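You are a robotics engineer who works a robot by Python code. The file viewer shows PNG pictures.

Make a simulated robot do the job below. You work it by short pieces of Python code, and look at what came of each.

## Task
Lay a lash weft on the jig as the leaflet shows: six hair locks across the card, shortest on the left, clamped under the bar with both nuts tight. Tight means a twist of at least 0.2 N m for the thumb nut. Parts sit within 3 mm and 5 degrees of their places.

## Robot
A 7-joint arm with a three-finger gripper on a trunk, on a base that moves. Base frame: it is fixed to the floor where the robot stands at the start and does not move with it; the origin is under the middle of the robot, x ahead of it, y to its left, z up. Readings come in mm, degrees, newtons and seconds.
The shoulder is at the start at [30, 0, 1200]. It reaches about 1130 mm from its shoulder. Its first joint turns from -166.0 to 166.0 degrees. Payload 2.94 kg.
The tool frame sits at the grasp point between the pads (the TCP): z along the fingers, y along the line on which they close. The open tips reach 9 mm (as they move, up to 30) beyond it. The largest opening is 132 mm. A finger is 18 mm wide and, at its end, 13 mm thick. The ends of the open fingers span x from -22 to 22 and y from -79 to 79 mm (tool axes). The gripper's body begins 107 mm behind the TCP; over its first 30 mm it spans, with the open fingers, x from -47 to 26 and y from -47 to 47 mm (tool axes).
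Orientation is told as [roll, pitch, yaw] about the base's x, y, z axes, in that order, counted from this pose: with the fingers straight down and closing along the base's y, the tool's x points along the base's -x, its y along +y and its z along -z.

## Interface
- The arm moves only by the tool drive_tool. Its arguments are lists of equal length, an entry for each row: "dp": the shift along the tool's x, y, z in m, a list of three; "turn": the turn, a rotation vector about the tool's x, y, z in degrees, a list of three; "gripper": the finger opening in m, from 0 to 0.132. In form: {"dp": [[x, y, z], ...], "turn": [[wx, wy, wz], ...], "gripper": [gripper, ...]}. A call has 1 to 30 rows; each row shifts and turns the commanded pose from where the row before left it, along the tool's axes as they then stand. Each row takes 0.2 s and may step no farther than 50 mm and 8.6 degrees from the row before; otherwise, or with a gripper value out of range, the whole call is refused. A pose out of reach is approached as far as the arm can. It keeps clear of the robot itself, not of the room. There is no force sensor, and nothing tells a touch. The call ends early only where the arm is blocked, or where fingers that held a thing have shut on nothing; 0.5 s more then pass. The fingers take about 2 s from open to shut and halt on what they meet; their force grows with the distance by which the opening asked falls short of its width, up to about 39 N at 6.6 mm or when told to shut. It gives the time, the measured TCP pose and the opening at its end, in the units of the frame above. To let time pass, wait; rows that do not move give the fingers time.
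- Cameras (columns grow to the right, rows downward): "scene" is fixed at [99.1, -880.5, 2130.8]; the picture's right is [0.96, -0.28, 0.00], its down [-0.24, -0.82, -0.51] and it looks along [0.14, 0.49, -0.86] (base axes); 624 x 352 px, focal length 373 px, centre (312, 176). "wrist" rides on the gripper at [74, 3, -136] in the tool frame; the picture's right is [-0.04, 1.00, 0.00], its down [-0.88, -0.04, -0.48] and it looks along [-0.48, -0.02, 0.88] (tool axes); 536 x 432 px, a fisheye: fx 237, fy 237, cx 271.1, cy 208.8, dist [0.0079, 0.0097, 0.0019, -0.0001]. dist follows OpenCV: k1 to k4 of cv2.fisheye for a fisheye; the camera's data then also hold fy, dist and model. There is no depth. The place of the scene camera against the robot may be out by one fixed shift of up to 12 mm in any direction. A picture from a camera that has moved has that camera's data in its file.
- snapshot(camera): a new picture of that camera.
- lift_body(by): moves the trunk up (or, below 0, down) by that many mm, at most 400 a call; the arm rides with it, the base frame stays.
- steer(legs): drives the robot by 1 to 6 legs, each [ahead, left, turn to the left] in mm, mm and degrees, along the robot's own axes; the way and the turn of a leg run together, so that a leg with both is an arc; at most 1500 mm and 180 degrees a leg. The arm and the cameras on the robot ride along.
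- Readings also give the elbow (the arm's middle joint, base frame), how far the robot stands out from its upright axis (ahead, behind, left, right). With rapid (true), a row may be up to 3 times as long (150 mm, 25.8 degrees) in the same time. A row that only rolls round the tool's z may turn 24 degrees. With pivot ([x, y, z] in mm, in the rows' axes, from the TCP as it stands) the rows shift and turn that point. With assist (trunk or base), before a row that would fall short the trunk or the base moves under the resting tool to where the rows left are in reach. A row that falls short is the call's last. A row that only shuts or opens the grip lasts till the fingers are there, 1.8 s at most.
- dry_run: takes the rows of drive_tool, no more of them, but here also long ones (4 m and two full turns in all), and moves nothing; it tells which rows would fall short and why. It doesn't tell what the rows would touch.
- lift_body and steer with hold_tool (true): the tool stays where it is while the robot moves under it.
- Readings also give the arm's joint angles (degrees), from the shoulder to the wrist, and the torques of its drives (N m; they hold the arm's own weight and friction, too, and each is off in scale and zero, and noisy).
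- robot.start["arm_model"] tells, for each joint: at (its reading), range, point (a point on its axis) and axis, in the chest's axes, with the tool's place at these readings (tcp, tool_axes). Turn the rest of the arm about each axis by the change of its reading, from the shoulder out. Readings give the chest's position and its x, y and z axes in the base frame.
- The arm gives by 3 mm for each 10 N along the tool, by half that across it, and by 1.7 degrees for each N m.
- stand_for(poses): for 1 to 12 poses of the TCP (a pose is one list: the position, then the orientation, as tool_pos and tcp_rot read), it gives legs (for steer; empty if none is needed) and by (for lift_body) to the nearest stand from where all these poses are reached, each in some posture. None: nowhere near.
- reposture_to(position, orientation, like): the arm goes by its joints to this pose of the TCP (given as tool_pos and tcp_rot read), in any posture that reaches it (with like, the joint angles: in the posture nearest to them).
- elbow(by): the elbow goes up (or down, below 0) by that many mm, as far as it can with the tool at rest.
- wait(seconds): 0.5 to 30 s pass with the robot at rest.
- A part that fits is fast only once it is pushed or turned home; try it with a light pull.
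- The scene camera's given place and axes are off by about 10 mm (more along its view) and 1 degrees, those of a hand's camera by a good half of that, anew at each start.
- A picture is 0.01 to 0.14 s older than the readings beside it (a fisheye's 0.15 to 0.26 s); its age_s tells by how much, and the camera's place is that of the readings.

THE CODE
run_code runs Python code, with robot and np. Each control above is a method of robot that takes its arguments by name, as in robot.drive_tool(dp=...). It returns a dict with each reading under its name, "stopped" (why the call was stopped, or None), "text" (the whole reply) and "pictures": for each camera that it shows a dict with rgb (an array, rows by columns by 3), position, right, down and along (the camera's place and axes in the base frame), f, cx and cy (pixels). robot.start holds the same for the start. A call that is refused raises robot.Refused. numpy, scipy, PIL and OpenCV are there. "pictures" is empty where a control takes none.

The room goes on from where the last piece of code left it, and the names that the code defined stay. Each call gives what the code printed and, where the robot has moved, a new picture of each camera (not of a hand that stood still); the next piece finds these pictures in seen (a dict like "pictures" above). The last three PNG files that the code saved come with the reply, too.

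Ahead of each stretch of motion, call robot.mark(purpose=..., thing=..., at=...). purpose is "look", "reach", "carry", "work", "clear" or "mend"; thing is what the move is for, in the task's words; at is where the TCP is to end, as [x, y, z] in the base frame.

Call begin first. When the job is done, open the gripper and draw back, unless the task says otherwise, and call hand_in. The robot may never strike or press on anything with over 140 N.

Request:
begin()

```text
The code runs in /workdir/runs/start0.
time: 0.0
tool_pos: [153.4, -353.3, 1067.0]
tcp_rot: [0.0, 0.1, 0.0]
opening: 131.9
joint angles: [70.8, -10.0, 27.9, 120.9, 0.0, 41.3, -70.8]
joint torques: [-0.3, -14.24, -17.9, -10.13, -0.01, 0.2, -0.01]
elbow: [55.1, -68.7, 1618.5]
trunk travel left (down, up): [-264.0, 276.0]
robot x, y, heading: [1.5, 1.1, 0.1]
stands out: [270.0, 270.0, 272.0, 442.0]
chest position: [1.2, -0.7, 1198.9]
chest axes: [[1.0, 0.0, -0.0012], [0.0, 1.0, 0.0011], [0.0012, -0.0011, 1.0]]
at 0 s; pictures: scene, wrist
```

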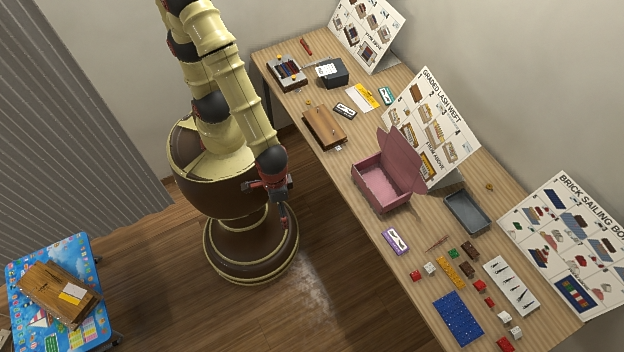

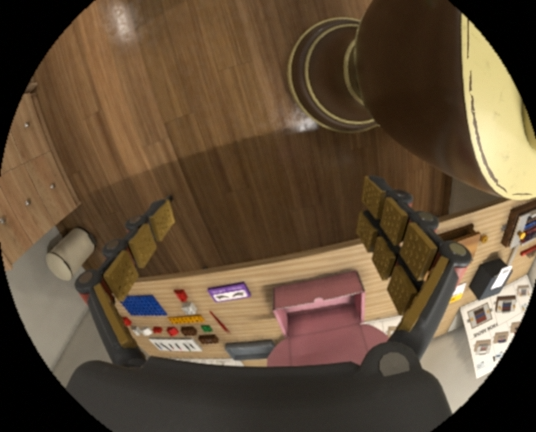

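```python
import cv2, json
from PIL import Image
print({k:v for k,v in robot.start.items() if k not in ('pictures',)})
P=robot.start['pictures']
for c in P: print(c,{k:v for k,v in P[c].items() if k!='rgb'})
def crop(rgb,box,s,name):
    x0,y0,x1,y1=box
    im=cv2.resize(rgb[y0:y1,x0:x1],None,fx=s,fy=s,interpolation=cv2.INTER_CUBIC)
    Image.fromarray(im).save(name)
sc=P['scene']['rgb']
crop(sc,(240,0,624,352),3,'a.png')
crop(sc,(360,55,500,205),7,'b.png')
crop(sc,(260,40,400,165),7,'c.png')
```

```text
{'stopped': None, 'text': 'time: 0.0\ntool_pos: [153.4, -353.3, 1067.0]\ntcp_rot: [0.0, 0.1, 0.0]\nopening: 131.9\njoint angles: [70.8, -10.0, 27.9, 120.9, 0.0, 41.3, -70.8]\njoint torques: [-0.3, -14.24, -17.9, -10.13, -0.01, 0.2, -0.01]\nelbow: [55.1, -68.7, 1618.5]\ntrunk travel left (down, up): [-264.0, 276.0]\nrobot x, y, heading: [1.5, 1.1, 0.1]\nstands out: [270.0, 270.0, 272.0, 442.0]\nchest position: [1.2, -0.7, 1198.9]\nchest axes: [[1.0, 0.0, -0.0012], [0.0, 1.0, 0.0011], [0.0012, -0.0011, 1.0]]', 'time': 0.0, 'tool_pos': [153.4, -353.3, 1067.0], 'tcp_rot': [0.0, 0.1, 0.0], 'opening': 131.9, 'joint angles': [70.8, -10.0, 27.9, 120.9, 0.0, 41.3, -70.8], 'joint torques': [-0.3, -14.24, -17.9, -10.13, -0.01, 0.2, -0.01], 'elbow': [55.1, -68.7, 1618.5], 'trunk travel left (down, up)': [-264.0, 276.0], 'robot x, y, heading': [1.5, 1.1, 0.1], 'stands out': [270.0, 270.0, 272.0, 442.0], 'chest position': [1.2, -0.7, 1198.9], 'chest axes': [[1.0, 0.0, -0.0012], [0.0, 1.0, 0.0011], [0.0012, -0.0011, 1.0]], 'arm_model': {'at': [70.79, -10.04, 27.88, 120.89, 0.01, 41.25, -70.8], 'range': [[-164.0, 164.0], [-84.0, 118.0], [-26.0, 95.0], [2.0, 147.0], [-164.0, 164.0], [-115.0, 115.0], [-172.0, 172.0]], 'point': [[28.7, 1.1, -176.9], [28.5, 1.3, 1.1], [15.4, 38.4, 221.2],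 [50.7, -63.4, 421.5], [89.8, -175.3, 349.8], [151.0, -350.4, 139.1], [151.1, -350.5, 69.1]], 'axis': [[0.0012, -0.0011, -1.0], [0.9443, 0.3291, 0.0008], [0.9443, 0.3291, 0.0008], [0.9443, 0.3291, 0.0008], [0.218, -0.6237, -0.7506], [0.9444, 0.3289, 0.001], [0.0015, -0.0013, -1.0]], 'slides': [False, False, False, False, False, False, False], 'tcp': [151.4, -350.7, -128.9], 'tool_axes': [[-1.0, -0.0001, -0.0015], [-0.0001, 1.0, -0.0013], [0.0015, -0.0013, -1.0]]}}
scene {'position': array([  99.1, -880.5, 2130.8]), 'right': array([ 0.9596, -0.2812,  0.    ]), 'down': array([-0.2416, -0.8243, -0.512 ]), 'along': array([ 0.144 ,  0.4913, -0.859 ]), 'f': 373.2, 'cx': 312.0, 'cy': 176.0, 'age_s': 0.026}
wrist {'position': array([  80.3, -350.6, 1204.9]), 'right': array([ 4.160e-02,  9.992e-01, -1.000e-04]), 'down': array([ 0.88  , -0.0366,  0.4737]), 'along': array([ 0.4733, -0.0198, -0.8807]), 'f': 237.0, 'cx': 271.1, 'cy': 208.8, 'fy': 237.0, 'dist': array([ 0.0079,  0.0097,  0.0019, -0.0001]), 'model': 'fisheye', 'age_s': 0.185}
at 0 s; pictures: a.png, b.png, c.png
```

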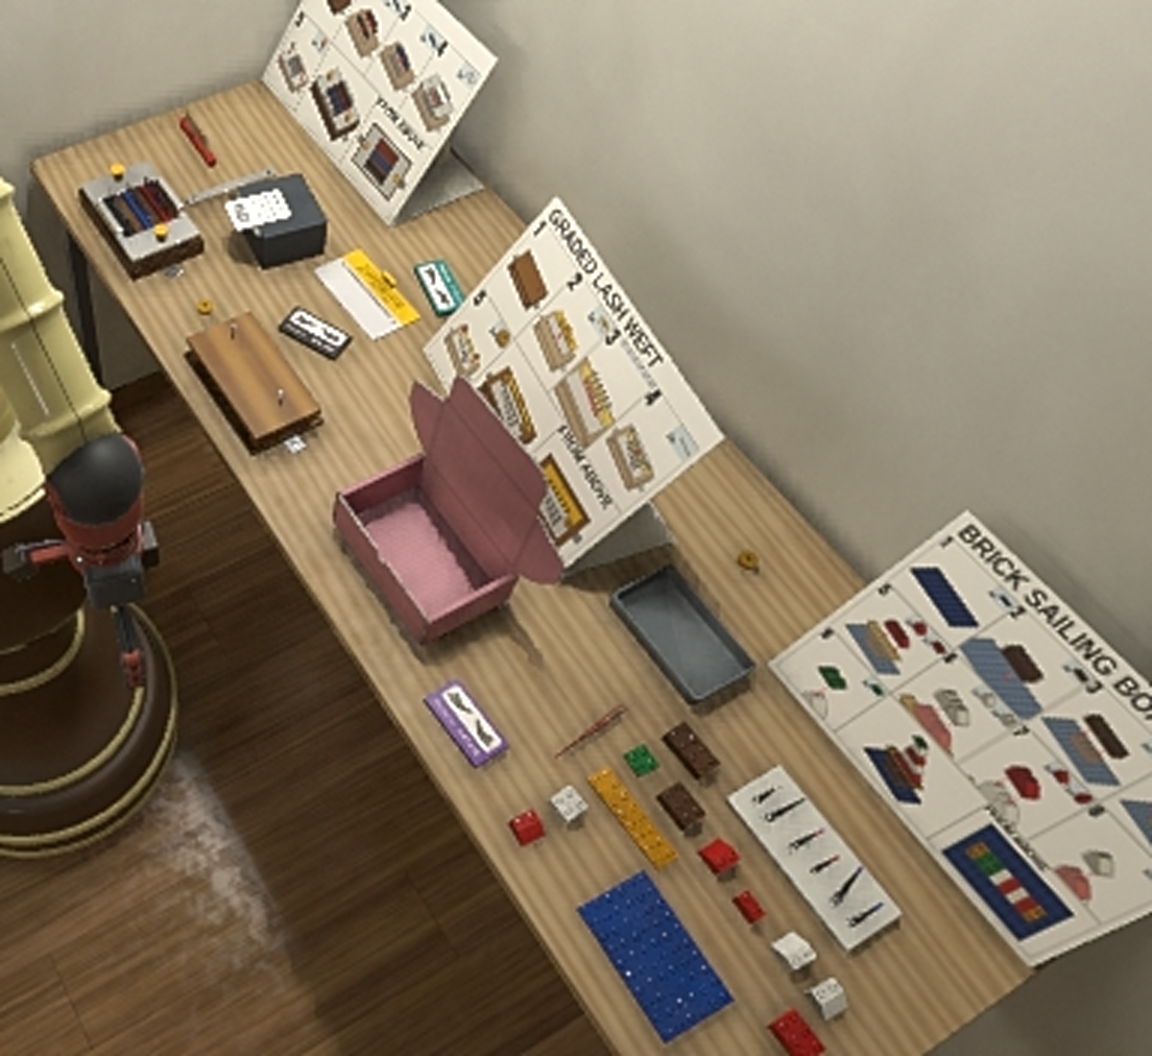

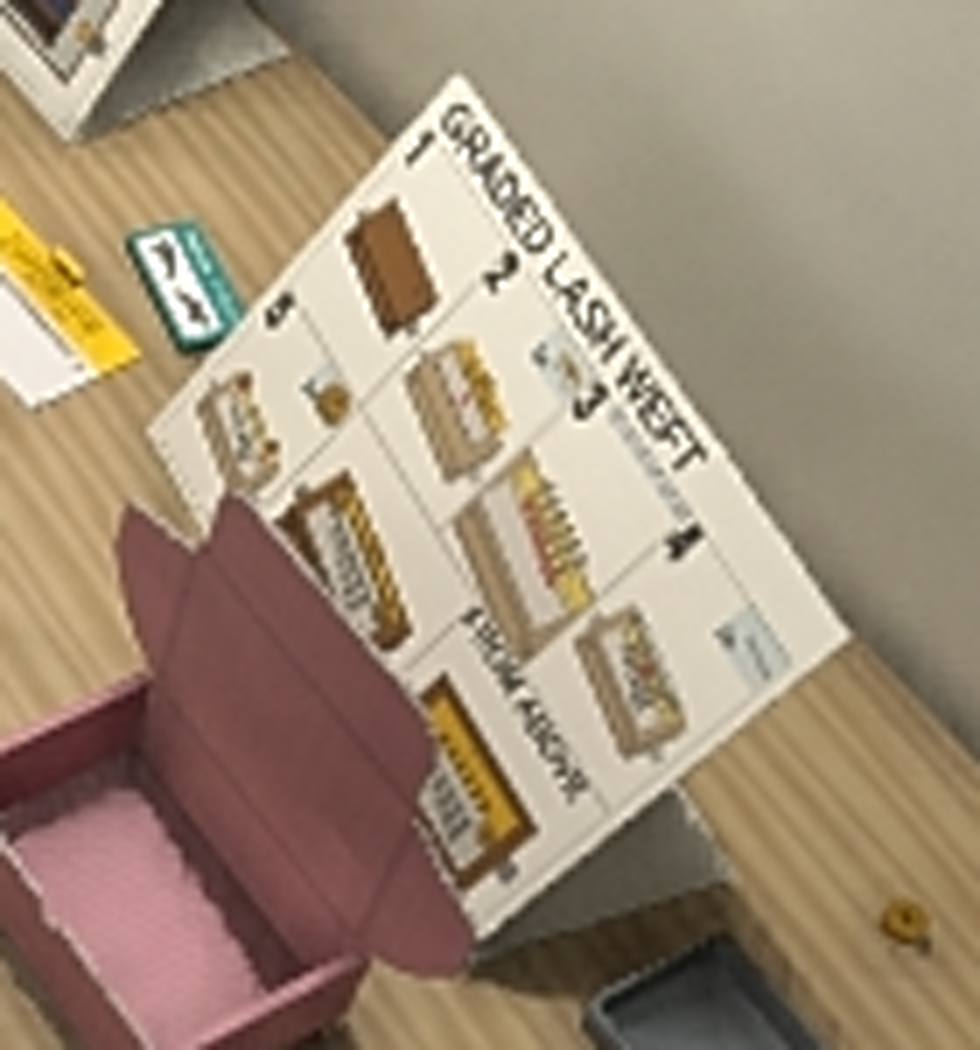

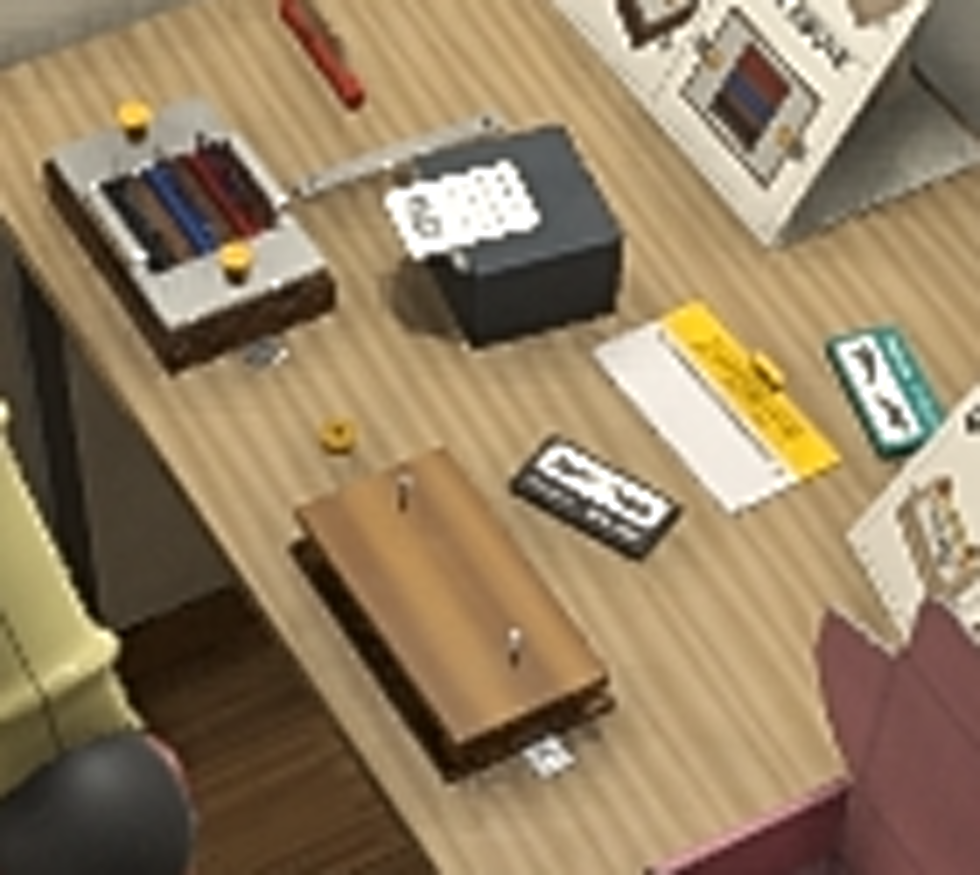

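```python
from scipy.spatial.transform import Rotation as Rot
from scipy.optimize import least_squares
def camR(p): return np.array([p['right'],p['down'],p['along']],float).T
def ray(p,uv):
    uv=np.atleast_2d(np.array(uv,float))
    x=(uv[:,0]-p['cx'])/p['f']; y=(uv[:,1]-p['cy'])/p.get('fy',p['f'])
    if p.get('model')=='fisheye':
        td=np.hypot(x,y); k=p['dist']; t=td.copy()
        for i in range(15):
            fv=t*(1+k[0]*t**2+k[1]*t**4+k[2]*t**6+k[3]*t**8)-td
            t-=fv/(1+3*k[0]*t**2+5*k[1]*t**4+7*k[2]*t**6+9*k[3]*t**8)
        s=np.sin(t)/np.maximum(td,1e-12)
        d=np.stack([x*s,y*s,np.cos(t)],1)
    else:
        d=np.stack([x,y,np.ones_like(x)],1); d/=np.linalg.norm(d,axis=1)[:,None]
    return d@camR(p).T
def proj(p,X):
    X=np.array(X,float); sh=X.shape[:-1]
    c=(X.reshape(-1,3)-p['position'])@camR(p)
    if p.get('model')=='fisheye':
        r=np.hypot(c[:,0],c[:,1]); t=np.arctan2(r,c[:,2]); k=p['dist']
        td=t*(1+k[0]*t**2+k[1]*t**4+k[2]*t**6+k[3]*t**8); s=td/np.maximum(r,1e-12)
        x=c[:,0]*s; y=c[:,1]*s
    else:
        x=c[:,0]/c[:,2]; y=c[:,1]/c[:,2]
    return np.stack([p['cx']+p['f']*x,p['cy']+p.get('fy',p['f'])*y],1).reshape(*sh,2)
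def onz(p,uv,z):
    d=ray(p,uv); return p['position']+d*((z-p['position'][2])/d[:,2])[:,None]
def tri(obs):
    A=np.zeros((3,3)); b=np.zeros(3)
    for p,uv in obs:
        d=ray(p,uv)[0]; M=np.eye(3)-np.outer(d,d); A+=M; b+=M@p['position']
    X=np.linalg.solve(A,b)
    return X,[np.round(proj(p,X)-uv,1) for p,uv in obs]
S0=P['scene'];W0=P['wrist']
np.set_printoptions(suppress=True,precision=2,linewidth=150)
print(tri([(S0,(395.5,241)),(W0,(229,292))]))
print(tri([(S0,(458.5,318.5)),(W0,(143,305))]))
print(tri([(S0,(415.3,275.5)),(W0,(181,295))]))
crop(W0['rgb'],(80,180,536,400),3,'a.png')
crop(sc,(0,220,130,352),6,'b.png')
crop(sc,(470,245,550,325),11,'c.png')
```

```text
(array([ 545.78, -479.09,  790.74]), [array([-0.1,  0.3]), array([0.4, 0.3])])
(array([ 651.58, -794.87,  773.07]), [array([ 0.1, -0.2]), array([-0.2, -0.2])])
(array([ 563.06, -620.39,  792.18]), [array([-0. ,  0.1]), array([0.1, 0.1])])
at 0 s; pictures: a.png, b.png, c.png
```

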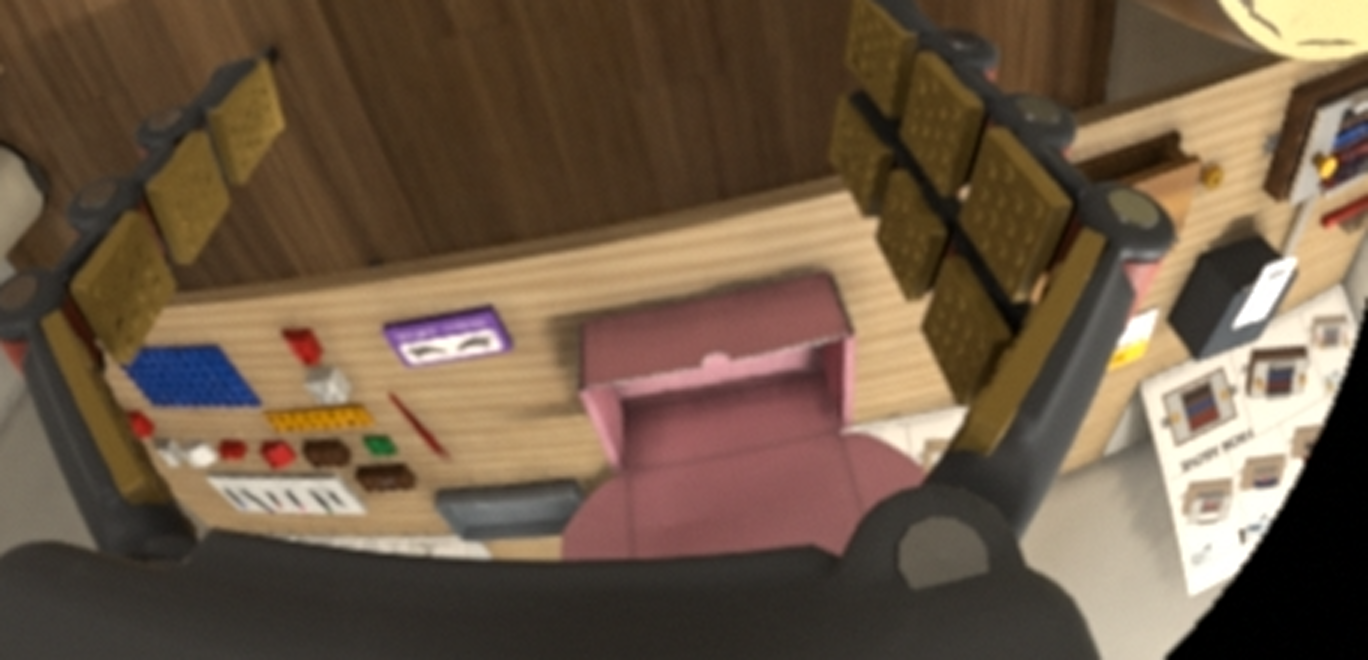

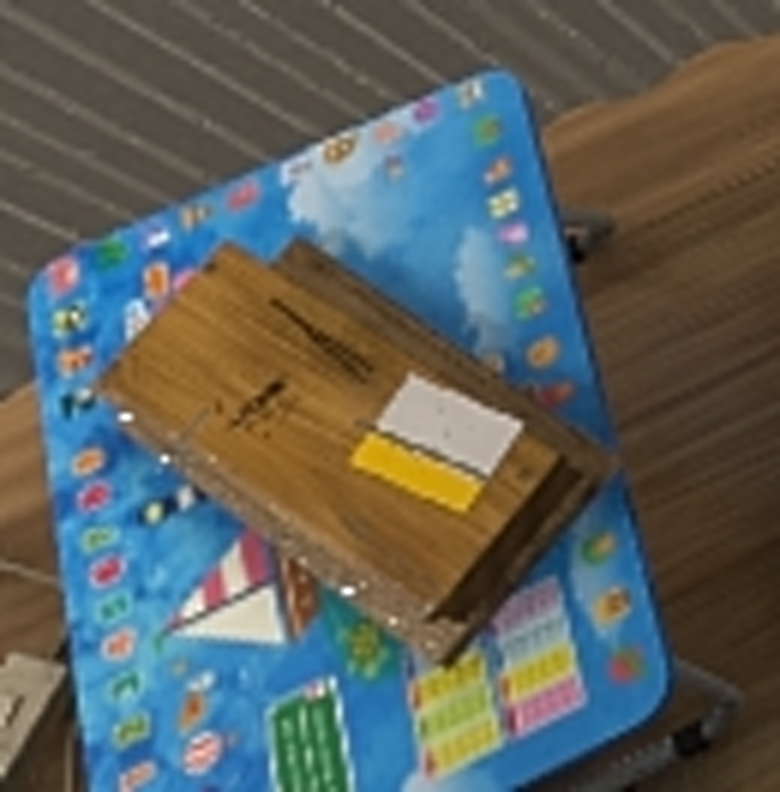

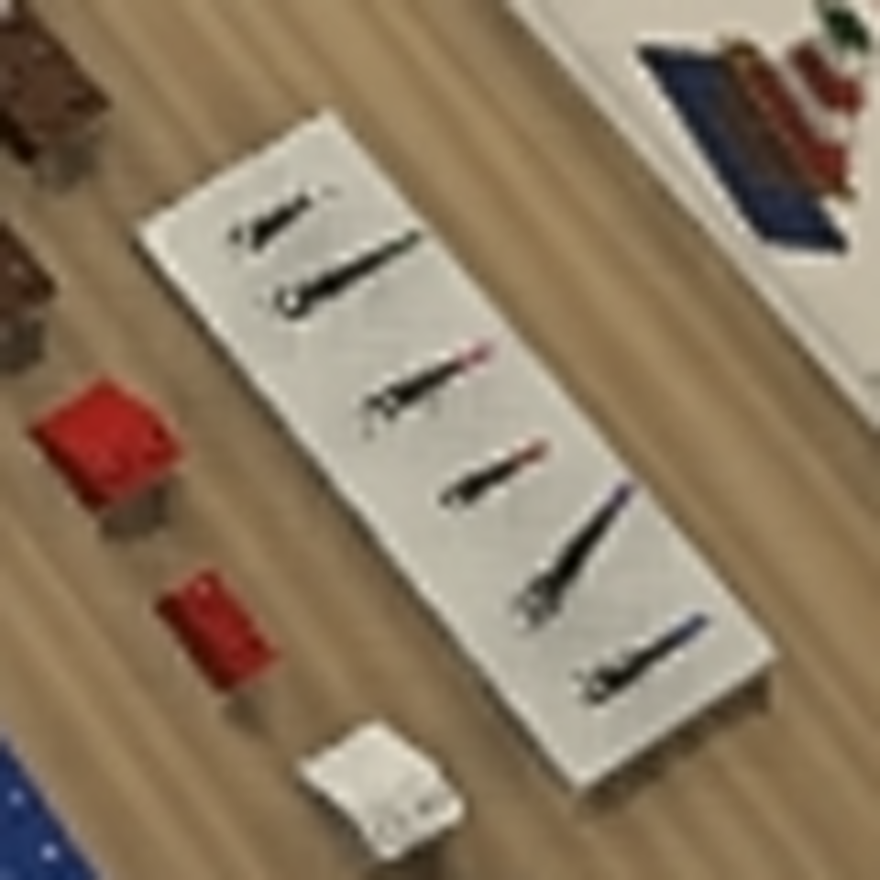

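```python
def ortho(p,cx,cy,z,w,h,s,name=None,grid=None,ang=0,interp=cv2.INTER_CUBIC):
    # top view: image up = +x (rotated by ang), image right = -y ; w (along y), h (along x) in mm, s px/mm
    W,H=int(w*s),int(h*s)
    a=np.radians(ang); ex=np.array([np.cos(a),np.sin(a),0]); ey=np.array([-np.sin(a),np.cos(a),0])
    u,v=np.meshgrid(np.arange(W),np.arange(H))
    X=np.array([cx,cy,z])+((H/2-v)/s)[...,None]*ex+((W/2-u)/s)[...,None]*ey
    m=proj(p,X).astype(np.float32)
    im=cv2.remap(np.ascontiguousarray(p['rgb']),m[...,0],m[...,1],interp)
    if grid:
        ov=im.copy()
        ox,oy=(cx,cy) if ang==0 else (0,0)
        for gx in np.arange(np.ceil((ox-h/2)/grid)*grid,ox+h/2,grid):
            r=int(round(H/2-(gx-ox)*s)); cv2.line(ov,(0,r),(W,r),(0,255,255),1); cv2.putText(im,f'{gx:.0f}',(2,r-2),0,0.45,(255,0,0),1);cv2.putText(ov,f'{gx:.0f}',(2,r-2),0,0.45,(255,0,0),1)
        for gy in np.arange(np.ceil((oy-w/2)/grid)*grid,oy+w/2,grid):
            c=int(round(W/2-(gy-oy)*s)); cv2.line(ov,(c,0),(c,H),(0,255,255),1); cv2.putText(im,f'{gy:.0f}',(c+2,12),0,0.45,(255,0,0),1);cv2.putText(ov,f'{gy:.0f}',(c+2,12),0,0.45,(255,0,0),1)
        im=cv2.addWeighted(im,0.7,ov,0.3,0)
    if name: Image.fromarray(im).save(name)
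    return im
ortho(S0,600,-150,775,2000,1000,0.8,'a.png',100);
# leaflet rectified
q=np.float32([[240+556/3,196/3],[240+724/3,436/3],[240+562/3,575/3],[240+422/3,349/3]])-0.33
M=cv2.getPerspectiveTransform(q,np.float32([[0,0],[1200,0],[1200,900],[0,900]]))
Image.fromarray(cv2.warpPerspective(sc,M,(1200,900),flags=cv2.INTER_CUBIC)).save('b.png')
print(onz(S0,q[2:],775))
for z in (950,1000,1050): print(onz(S0,q[:2],z))
```

```text
[[ 761.22 -309.28  775.  ]
 [ 724.99  118.56  775.  ]]
[[ 945.23  207.73  950.  ]
 [ 964.84 -255.12  950.  ]]
[[ 909.4   161.65 1000.  ]
 [ 928.18 -281.6  1000.  ]]
[[ 873.57  115.57 1050.  ]
 [ 891.52 -308.09 1050.  ]]
at 0 s; pictures: a.png, b.png
```

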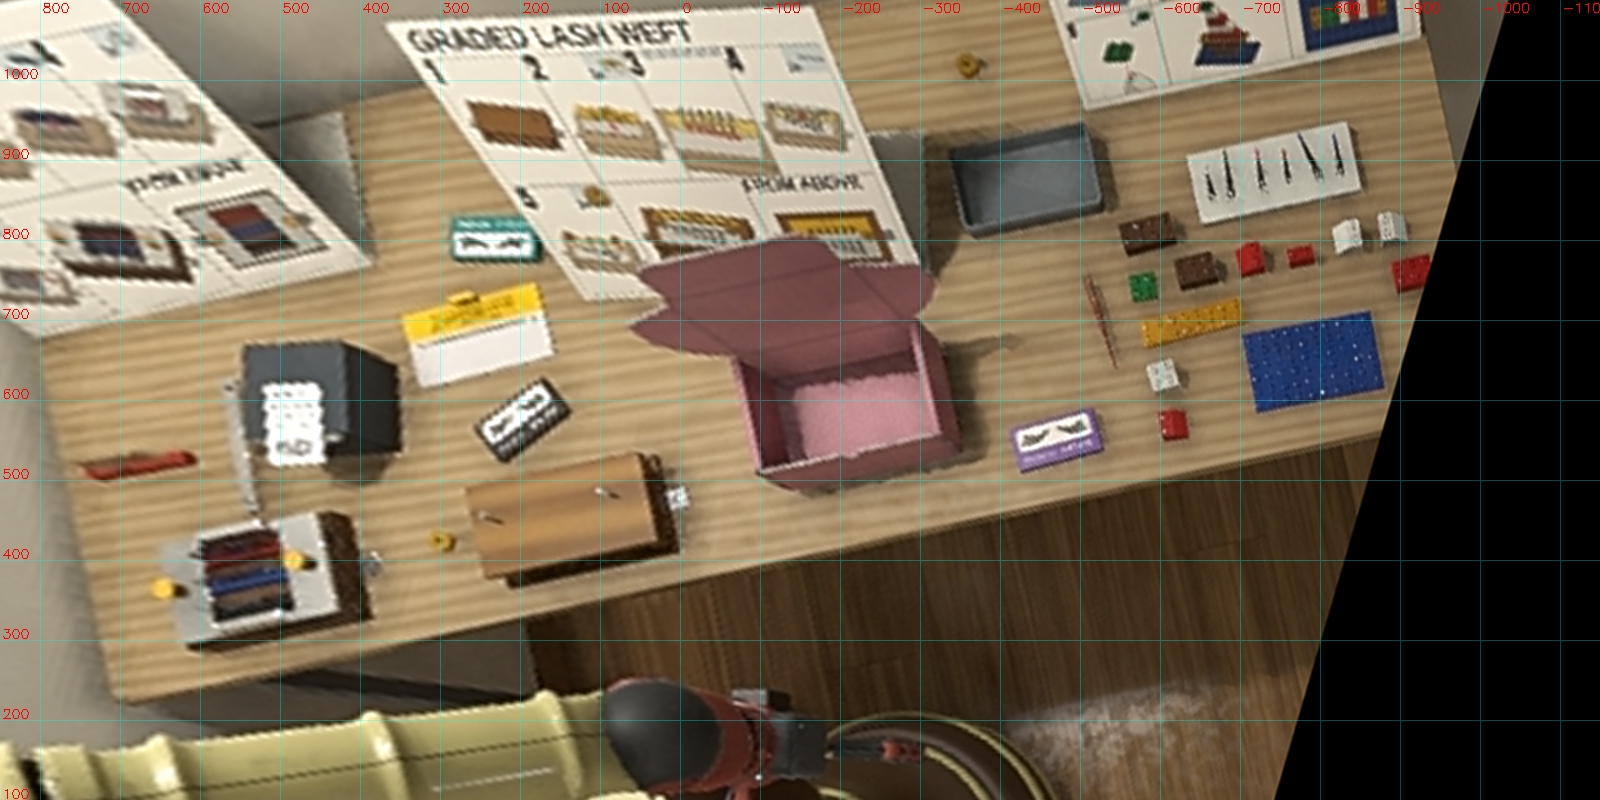

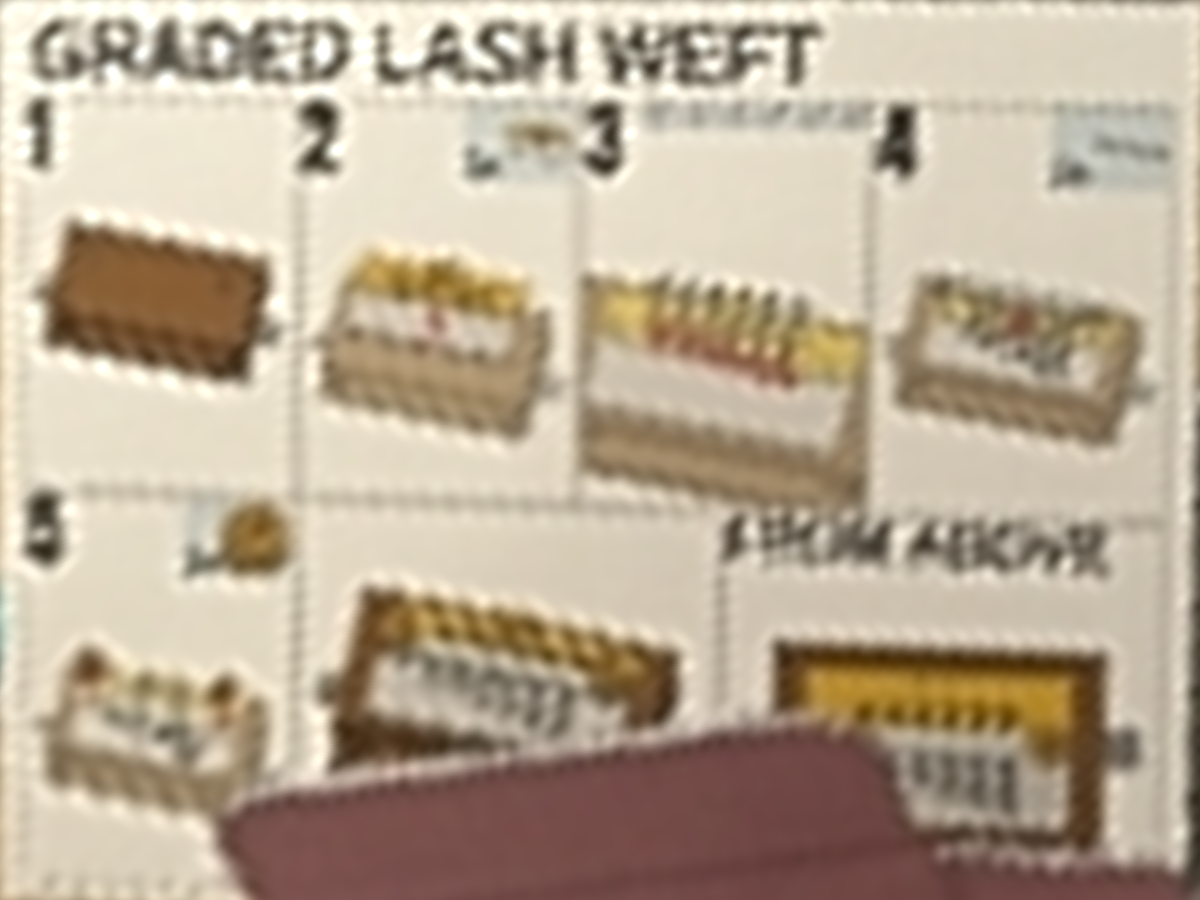

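```python
print(tri([(S0,(383.3,206.7)),(W0,(274.3,309.3))]))
print(tri([(S0,(351.7,165)),(W0,(364,291.7))]))
print(tri([(S0,(411.7,191.7)),(W0,(80+618/3,180+468/3))]))
print(tri([(S0,(381.7,151.7)),(W0,(80+848/3,180+430/3))]))
for z in (900,950,1000,1050): print(z,onz(S0,[(393.3,126),(421.7,161.7)],z))
R0=np.diag([-1.,1,-1])
def Rof(rpy): return Rot.from_euler('xyz',rpy,degrees=True).as_matrix()@R0
def rpyof(R): return Rot.from_matrix(R@R0).as_euler('xyz',degrees=True)
last=robot.start
CMD={'p':np.array(last['tool_pos'],float),'R':Rof(last['tcp_rot']),'g':132.0}
def make_rows(wps,step=45,astep=8.0,blend=40,ease=True,start=None):
    """wps: list of (pos, rpy or R or None, grip mm or None). smooth path through them -> poses list"""
    st=start or CMD
    ps=[st['p'].copy()];Rs=[st['R'].copy()];gs=[st['g']]
    for p,r,g in wps:
        ps.append(np.array(p,float) if p is not None else ps[-1].copy())
        Rs.append(Rs[-1] if r is None else (np.array(r) if np.shape(r)==(3,3) else Rof(r)))
        gs.append(gs[-1] if g is None else g)
    # dense samples in units of rows
    D=[];dt=0.02
    for i in range(len(ps)-1):
        rv=Rot.from_matrix(Rs[i].T@Rs[i+1]).as_rotvec()
        L=max(np.linalg.norm(ps[i+1]-ps[i])/step,np.degrees(np.linalg.norm(rv))/astep,1e-3)
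        n=max(2,int(np.ceil(L/dt)))
        for t in np.arange(n)/n:
            D.append(np.r_[ps[i]+t*(ps[i+1]-ps[i]),(Rs[i]@Rot.from_rotvec(rv*t).as_matrix()).ravel(),gs[i]+t*(gs[i+1]-gs[i])])
    D.append(np.r_[ps[-1],Rs[-1].ravel(),gs[-1]]);D=np.array(D);N=len(D)
    hw=int(blend/step/dt)
    C=np.vstack([np.zeros(D.shape[1]),np.cumsum(D,0)])
    def at(s):
        s=min(max(s,0),N-1); i=int(np.floor(s)); j=min(i+1,N-1); out=[]
        for k in (i,j):
            h=min(hw,k,N-1-k); out.append((C[k+h+1]-C[k-h])/(2*h+1))
        return out[0]+(s-i)*(out[1]-out[0])
    Ltot=(N-1)*dt
    n=max(1,int(np.ceil(Ltot)))
    while True:
        w=np.ones(n)
        if ease and n>1:
            k=np.arange(n); w=np.minimum(1,np.minimum((k+0.7)/2.0,(n-1-k+0.7)/2.5))
        if w.sum()>=Ltot-1e-9: break
        n+=1
    out=[]
    for s in np.cumsum(w)/w.sum()*(N-1):
        v=at(s); U,_,Vt=np.linalg.svd(v[3:12].reshape(3,3)); out.append((v[:3],U@Vt,float(np.clip(v[12],0,132))))
    return out
def to_rows(poses,p,R):
    dp=[];tn=[];g=[]
    for q,Q,gg in poses:
        dp.append((R.T@(q-p)/1000).tolist()); tn.append(np.degrees(Rot.from_matrix(R.T@Q).as_rotvec()).tolist()); g.append(round(gg/1000,5)); p,R=q,Q
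    return dict(dp=dp,turn=tn,gripper=g)
def brief(r):
    print('t',r['time'],'pos',r['tool_pos'],'rot',r['tcp_rot'],'open',r['opening'],'stop',r['stopped']); print('  q',r['joint angles'],'tq',r['joint torques'],'base',r['robot x, y, heading'],'chest',r['chest position'],'elbow',r['elbow']); print('  cmd',CMD['p'],rpyof(CMD['R']),CMD['g'])
def run_poses(poses,**kw):
    global last
    for i in range(0,len(poses),30):
        ch=poses[i:i+30]
        last=robot.drive_tool(**to_rows(ch,CMD['p'],CMD['R']),**kw)
        CMD['p'],CMD['R'],CMD['g']=ch[-1][0].copy(),ch[-1][1].copy(),ch[-1][2]
        if last['stopped']:
            print('STOPPED',last['text']); CMD['p']=np.array(last['tool_pos'],float); CMD['R']=Rof(last['tcp_rot']); raise RuntimeError('stopped')
    brief(last); return last
def go(wps,**kw): return run_poses(make_rows(wps,**kw))
def dry(wps,**kw):
    ps=make_rows(wps,**kw); print(len(ps),'rows')
    if len(ps)>30: ps=[ps[int(round(i))] for i in np.linspace(0,len(ps)-1,30)]
    r=robot.dry_run(**to_rows(ps,CMD['p'],CMD['R'])); print(r['text']); return r
r=dry([((400,-250,1130),(0,-15,3),None),((640,-60,1080),(0,-25,5),None)])
print(r.keys())
```

```text
(array([ 531.97, -360.62,  859.79]), [array([-0. ,  0.4]), array([0.6, 0.4])])
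(array([ 476.3 , -159.14,  872.62]), [array([0.2, 0.6]), array([1. , 0.3])])
(array([ 662.12, -331.85,  857.35]), [array([0. , 0.8]), array([0.9, 0.5])])
(array([ 618.4 , -127.93,  865.29]), [array([0.2, 0.5]), array([0.7, 0.2])])
900 [[ 699.26  -38.88  900.  ]
 [ 737.43 -234.99  900.  ]]
950 [[ 674.88  -73.07  950.  ]
 [ 711.5  -261.21  950.  ]]
1000 [[ 650.5  -107.26 1000.  ]
 [ 685.56 -287.43 1000.  ]]
1050 [[ 626.11 -141.45 1050.  ]
 [ 659.63 -313.66 1050.  ]]
15 rows
every row is in reach
dict_keys(['stopped', 'text', 'every row is in reach', 'pictures'])
at 0 s; pictures: scene, wrist
```

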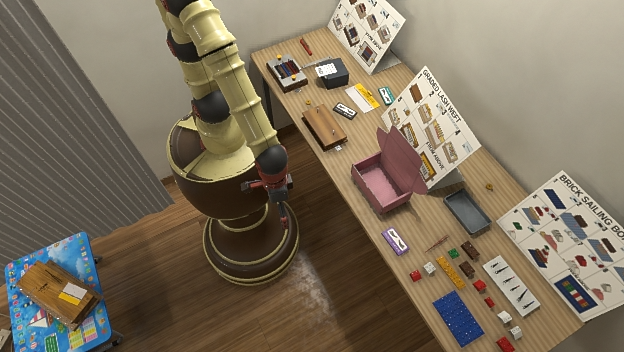

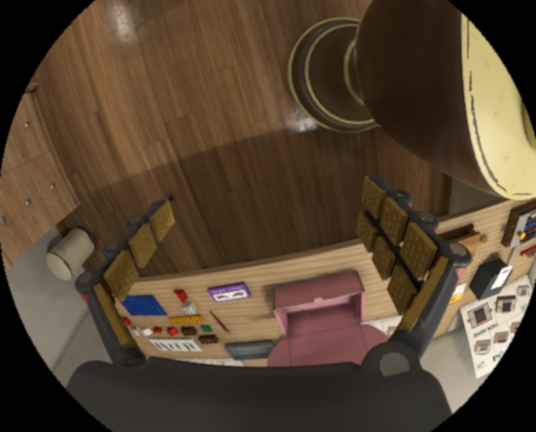

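```python
robot.mark(purpose='look',thing='leaflet',at=[720,-190,1080])
go([((450,-290,1110),(0,-10,3),None),((720,-190,1080),(0,-20,5),None)],blend=100)
LOG=[]
def snap(cam='wrist',n=4,tag=''):
    rs=[robot.snapshot(camera=cam) for i in range(n)]
    p=dict(rs[-1]['pictures'][cam]); f=np.mean([r['pictures'][cam]['rgb'].astype(np.float32) for r in rs],0)
    p['rgb']=np.clip(f+0.5,0,255).astype(np.uint8); p['F']=f
    p['tcp']=np.array(last['tool_pos'],float); p['rot']=np.array(last['tcp_rot'],float); p['open']=last['opening']; p['cmd']=(CMD['p'].copy(),CMD['R'].copy()); p['tag']=tag; p['cam']=cam
    p['base']=last['robot x, y, heading']; p['q']=last['joint angles']; p['chest']=(last['chest position'],last['chest axes'])
    LOG.append(p); return p
r=robot.snapshot(camera='wrist'); print(r['text'], r.keys())
W1=snap(); print({k:v for k,v in W1.items() if k not in('rgb','F')})
print((r['pictures']['wrist']['rgb']-W1['F']).std())
crop(W1['rgb'],(0,0,536,432),2.5,'a.png')
```

```text
t 4.5 pos [720.3, -188.3, 1084.2] rot [-0.1, -19.9, 5.2] open 131.9 stop None
  q [18.3, 21.0, 21.9, 82.3, 13.1, 36.8, -32.7] tq [-0.06, -32.67, -25.21, -12.43, 0.2, -0.51, 0.05] base [1.5, 1.1, 0.1] chest [6.0, -0.6, 1198.9] elbow [278.3, -83.9, 1544.2]
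  cmd [ 720. -190. 1080.] [  0. -20.   5.] 132.0
taken dict_keys(['stopped', 'text', 'taken', 'pictures'])
{'position': array([ 604.3, -196.5, 1187. ]), 'right': array([-0.05,  1.  ,  0.01]), 'down': array([0.67, 0.02, 0.75]), 'along': array([ 0.75,  0.05, -0.67]), 'f': 237.0, 'cx': 271.1, 'cy': 208.8, 'fy': 237.0, 'dist': array([ 0.01,  0.01,  0.  , -0.  ]), 'model': 'fisheye', 'age_s': 0.155, 'tcp': array([ 720.3, -188.3, 1084.2]), 'rot': array([ -0.1, -19.9,   5.2]), 'open': 131.9, 'cmd': (array([ 720., -190., 1080.]), array([[-0.94, -0.09,  0.34],
       [-0.08,  1.  ,  0.03],
       [-0.34,  0.  , -0.94]])), 'tag': '', 'cam': 'wrist', 'base': [1.5, 1.1, 0.1], 'q': [18.3, 21.0, 21.9, 82.3, 13.1, 36.8, -32.7], 'chest': ([6.0, -0.6, 1198.9], [[1.0, 0.0, -0.0051], [0.0, 1.0, 0.0005], [0.0051, -0.0005, 1.0]])}
3.67494
at 4 s; pictures: scene, wrist, a.png
```

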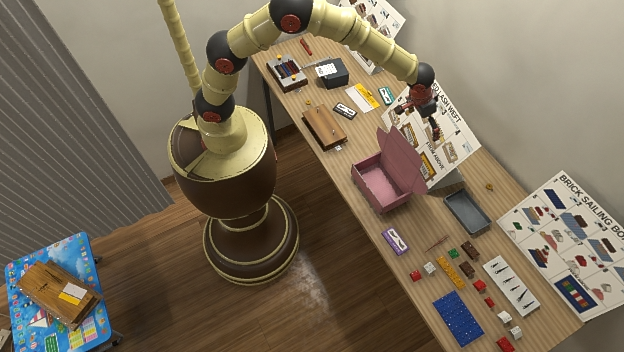

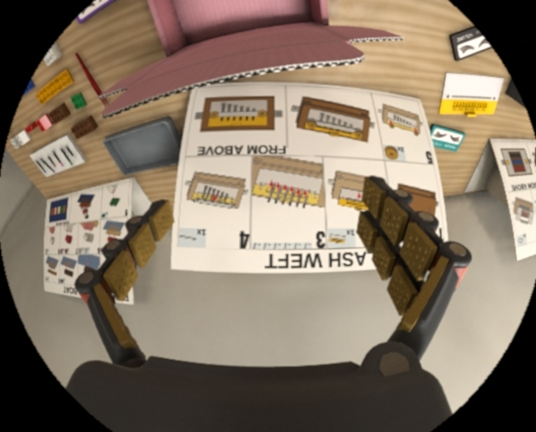

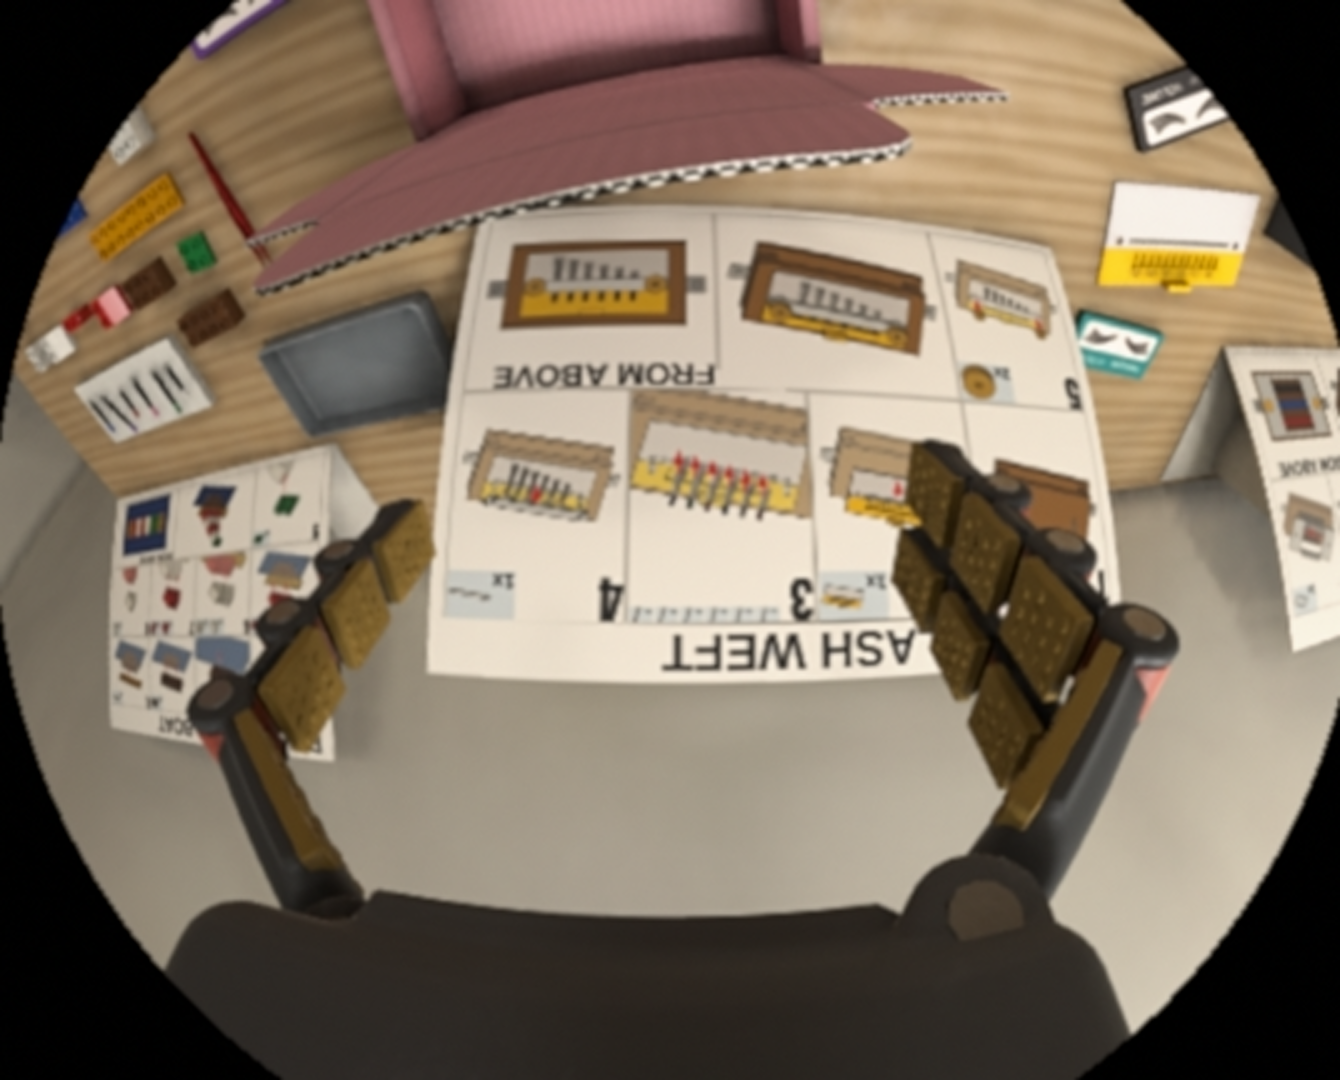

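```python
W1=snap(n=12)
np.set_printoptions(suppress=True,precision=3,linewidth=150)
for p,t,r_ in ((W0,robot.start['tool_pos'],robot.start['tcp_rot']),(W1,W1['tcp'],W1['rot'])):
    R=Rof(r_); print(R.T@(p['position']-t)); print((R.T@camR(p)).T)
a=tri([(S0,q[1]),(W1,(427/2.5,673/2.5))]);b=tri([(S0,q[3]),(W1,(1051/2.5,247/2.5))]);print(a,b)
print('lid',tri([(S0,(393.3,126)),(W1,(908/2.5,148/2.5))]),tri([(S0,(421.7,161.7)),(W1,(257/2.5,290/2.5))]))
print('card',tri([(S0,(260+735/7,40+512/7)),(W1,(1115/2.5,183/2.5))]),tri([(S0,(260+838/7,40+461/7)),(W1,(1098/2.5,283/2.5))]))
def rect(p,quad,W,H,name=None,sub=(0,0,1,1),src=None):
    d=ray(p,quad)@camR(p); n=(d[:,:2]/d[:,2:]).astype(np.float32)
    M=cv2.getPerspectiveTransform(np.float32([[0,0],[1,0],[1,1],[0,1]]),n)
    u,v=np.meshgrid(np.linspace(sub[0],sub[2],W),np.linspace(sub[1],sub[3],H))
    h=np.stack([u,v,np.ones_like(u)],-1)@M.T; h/=h[...,2:]
    m=proj(p,p['position']+h@camR(p).T).astype(np.float32)
    im=cv2.remap(p['rgb'] if src is None else src,m[...,0],m[...,1],cv2.INTER_LANCZOS4)
    if name: Image.fromarray(im).save(name)
    return im
quad=np.array([(1128,645),(427,673),(482,208),(1051,247)])/2.5-0.3
rect(W1,quad,1500,1080,'a.png');
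```

```text
[  73.341    2.7   -137.772]
[[-0.042  0.999  0.   ]
 [-0.879 -0.037 -0.475]
 [-0.475 -0.02   0.88 ]]
[  74.332    2.109 -136.24 ]
[[-0.042  0.999 -0.   ]
 [-0.879 -0.037 -0.476]
 [-0.475 -0.02   0.88 ]]
(array([ 884.93 , -313.334, 1053.656]), [array([-0.5,  1. ]), array([1.4, 2.5])]) (array([726.326, 119.512, 770.733]), [array([0.1, 0.4]), array([0.7, 0.4])])
lid (array([ 627.882, -139.257, 1046.575]), [array([0., 0.]), array([ 0.2, -0.1])]) (array([ 663.289, -311.793, 1047.053]), [array([ 0.5, -0.2]), array([ 0. , -2.6])])
card (array([653.96 , 139.281, 793.594]), [array([0. , 0.3]), array([0.5, 0.4])]) (array([744.893, 176.787, 775.531]), [array([0. , 0.1]), array([0.1, 0. ])])
at 4 s; pictures: a.png
```

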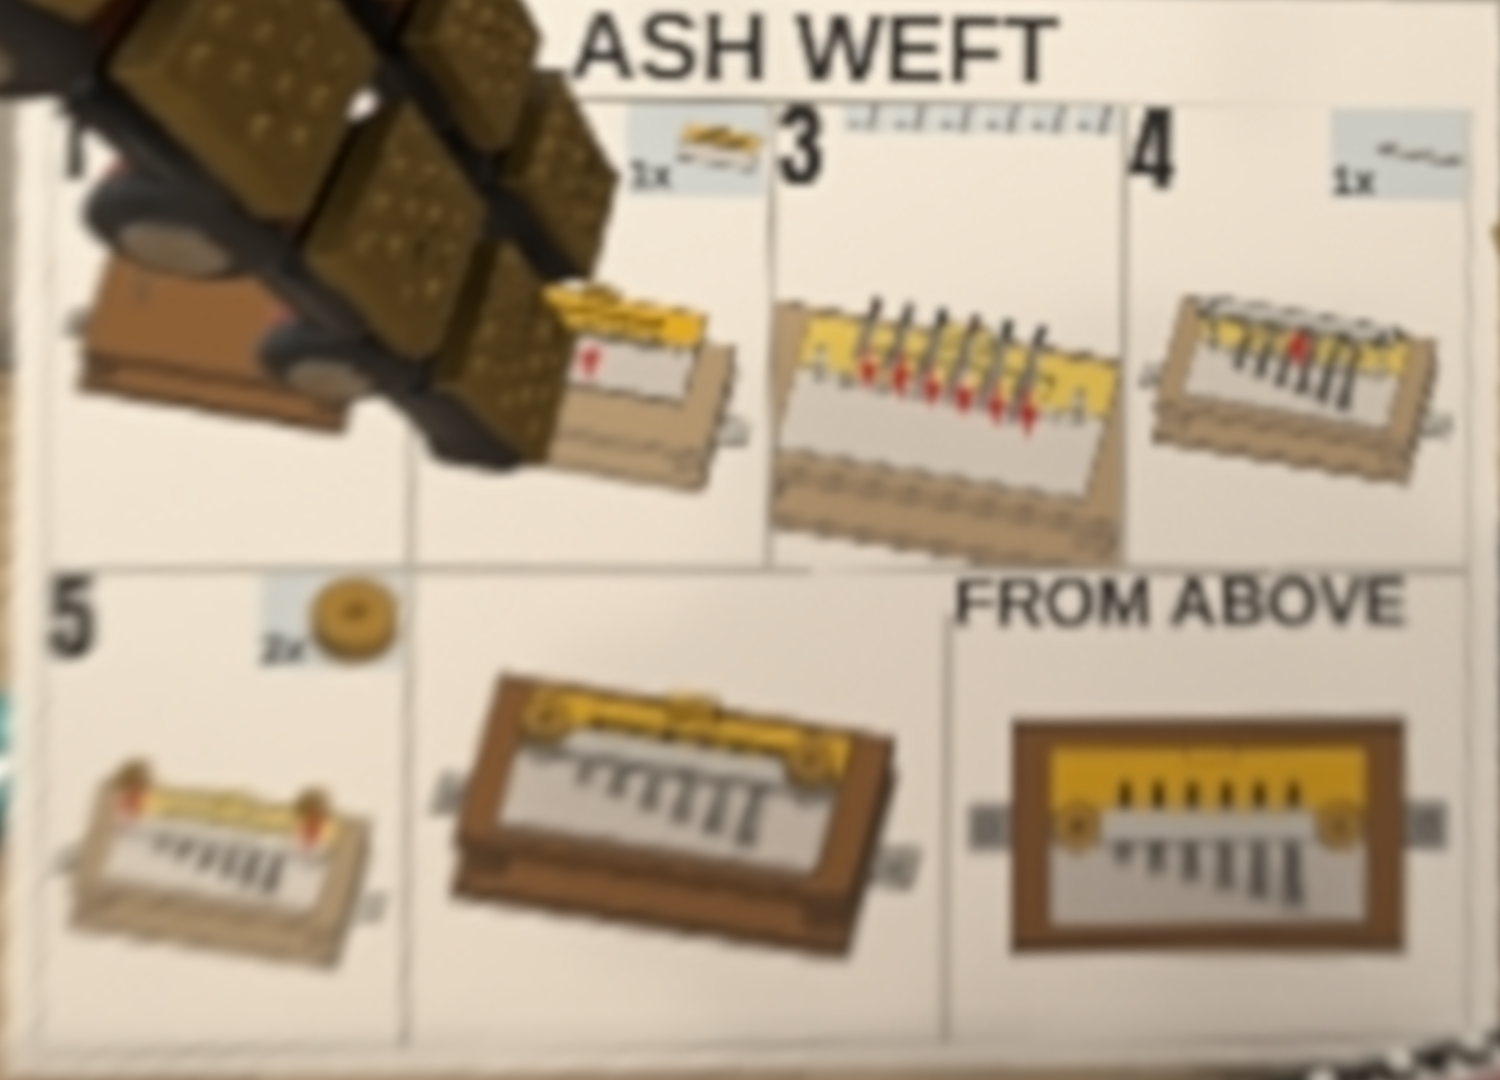

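```python
def sharp(p,sig=0.9,it=25):
    F=p['F']/255.+1e-3; F=F**2.2; E=F.copy()
    for i in range(it):
        E*=cv2.GaussianBlur(F/np.maximum(cv2.GaussianBlur(E,(0,0),sig),1e-6),(0,0),sig)
    q_=dict(p); q_['rgb']=np.clip(E**(1/2.2)*255,0,255).astype(np.uint8); return q_
W1s=sharp(W1)
rect(W1s,quad,1500,620,'a.png',sub=(0.27,0.55,1,0.97));
rect(W1s,quad,1500,950,'b.png',sub=(0.5,0.08,1,0.52));
ortho(W1s,690,250,777,240,160,5,'c.png');
```

```text
at 4 s; pictures: a.png, b.png, c.png
```

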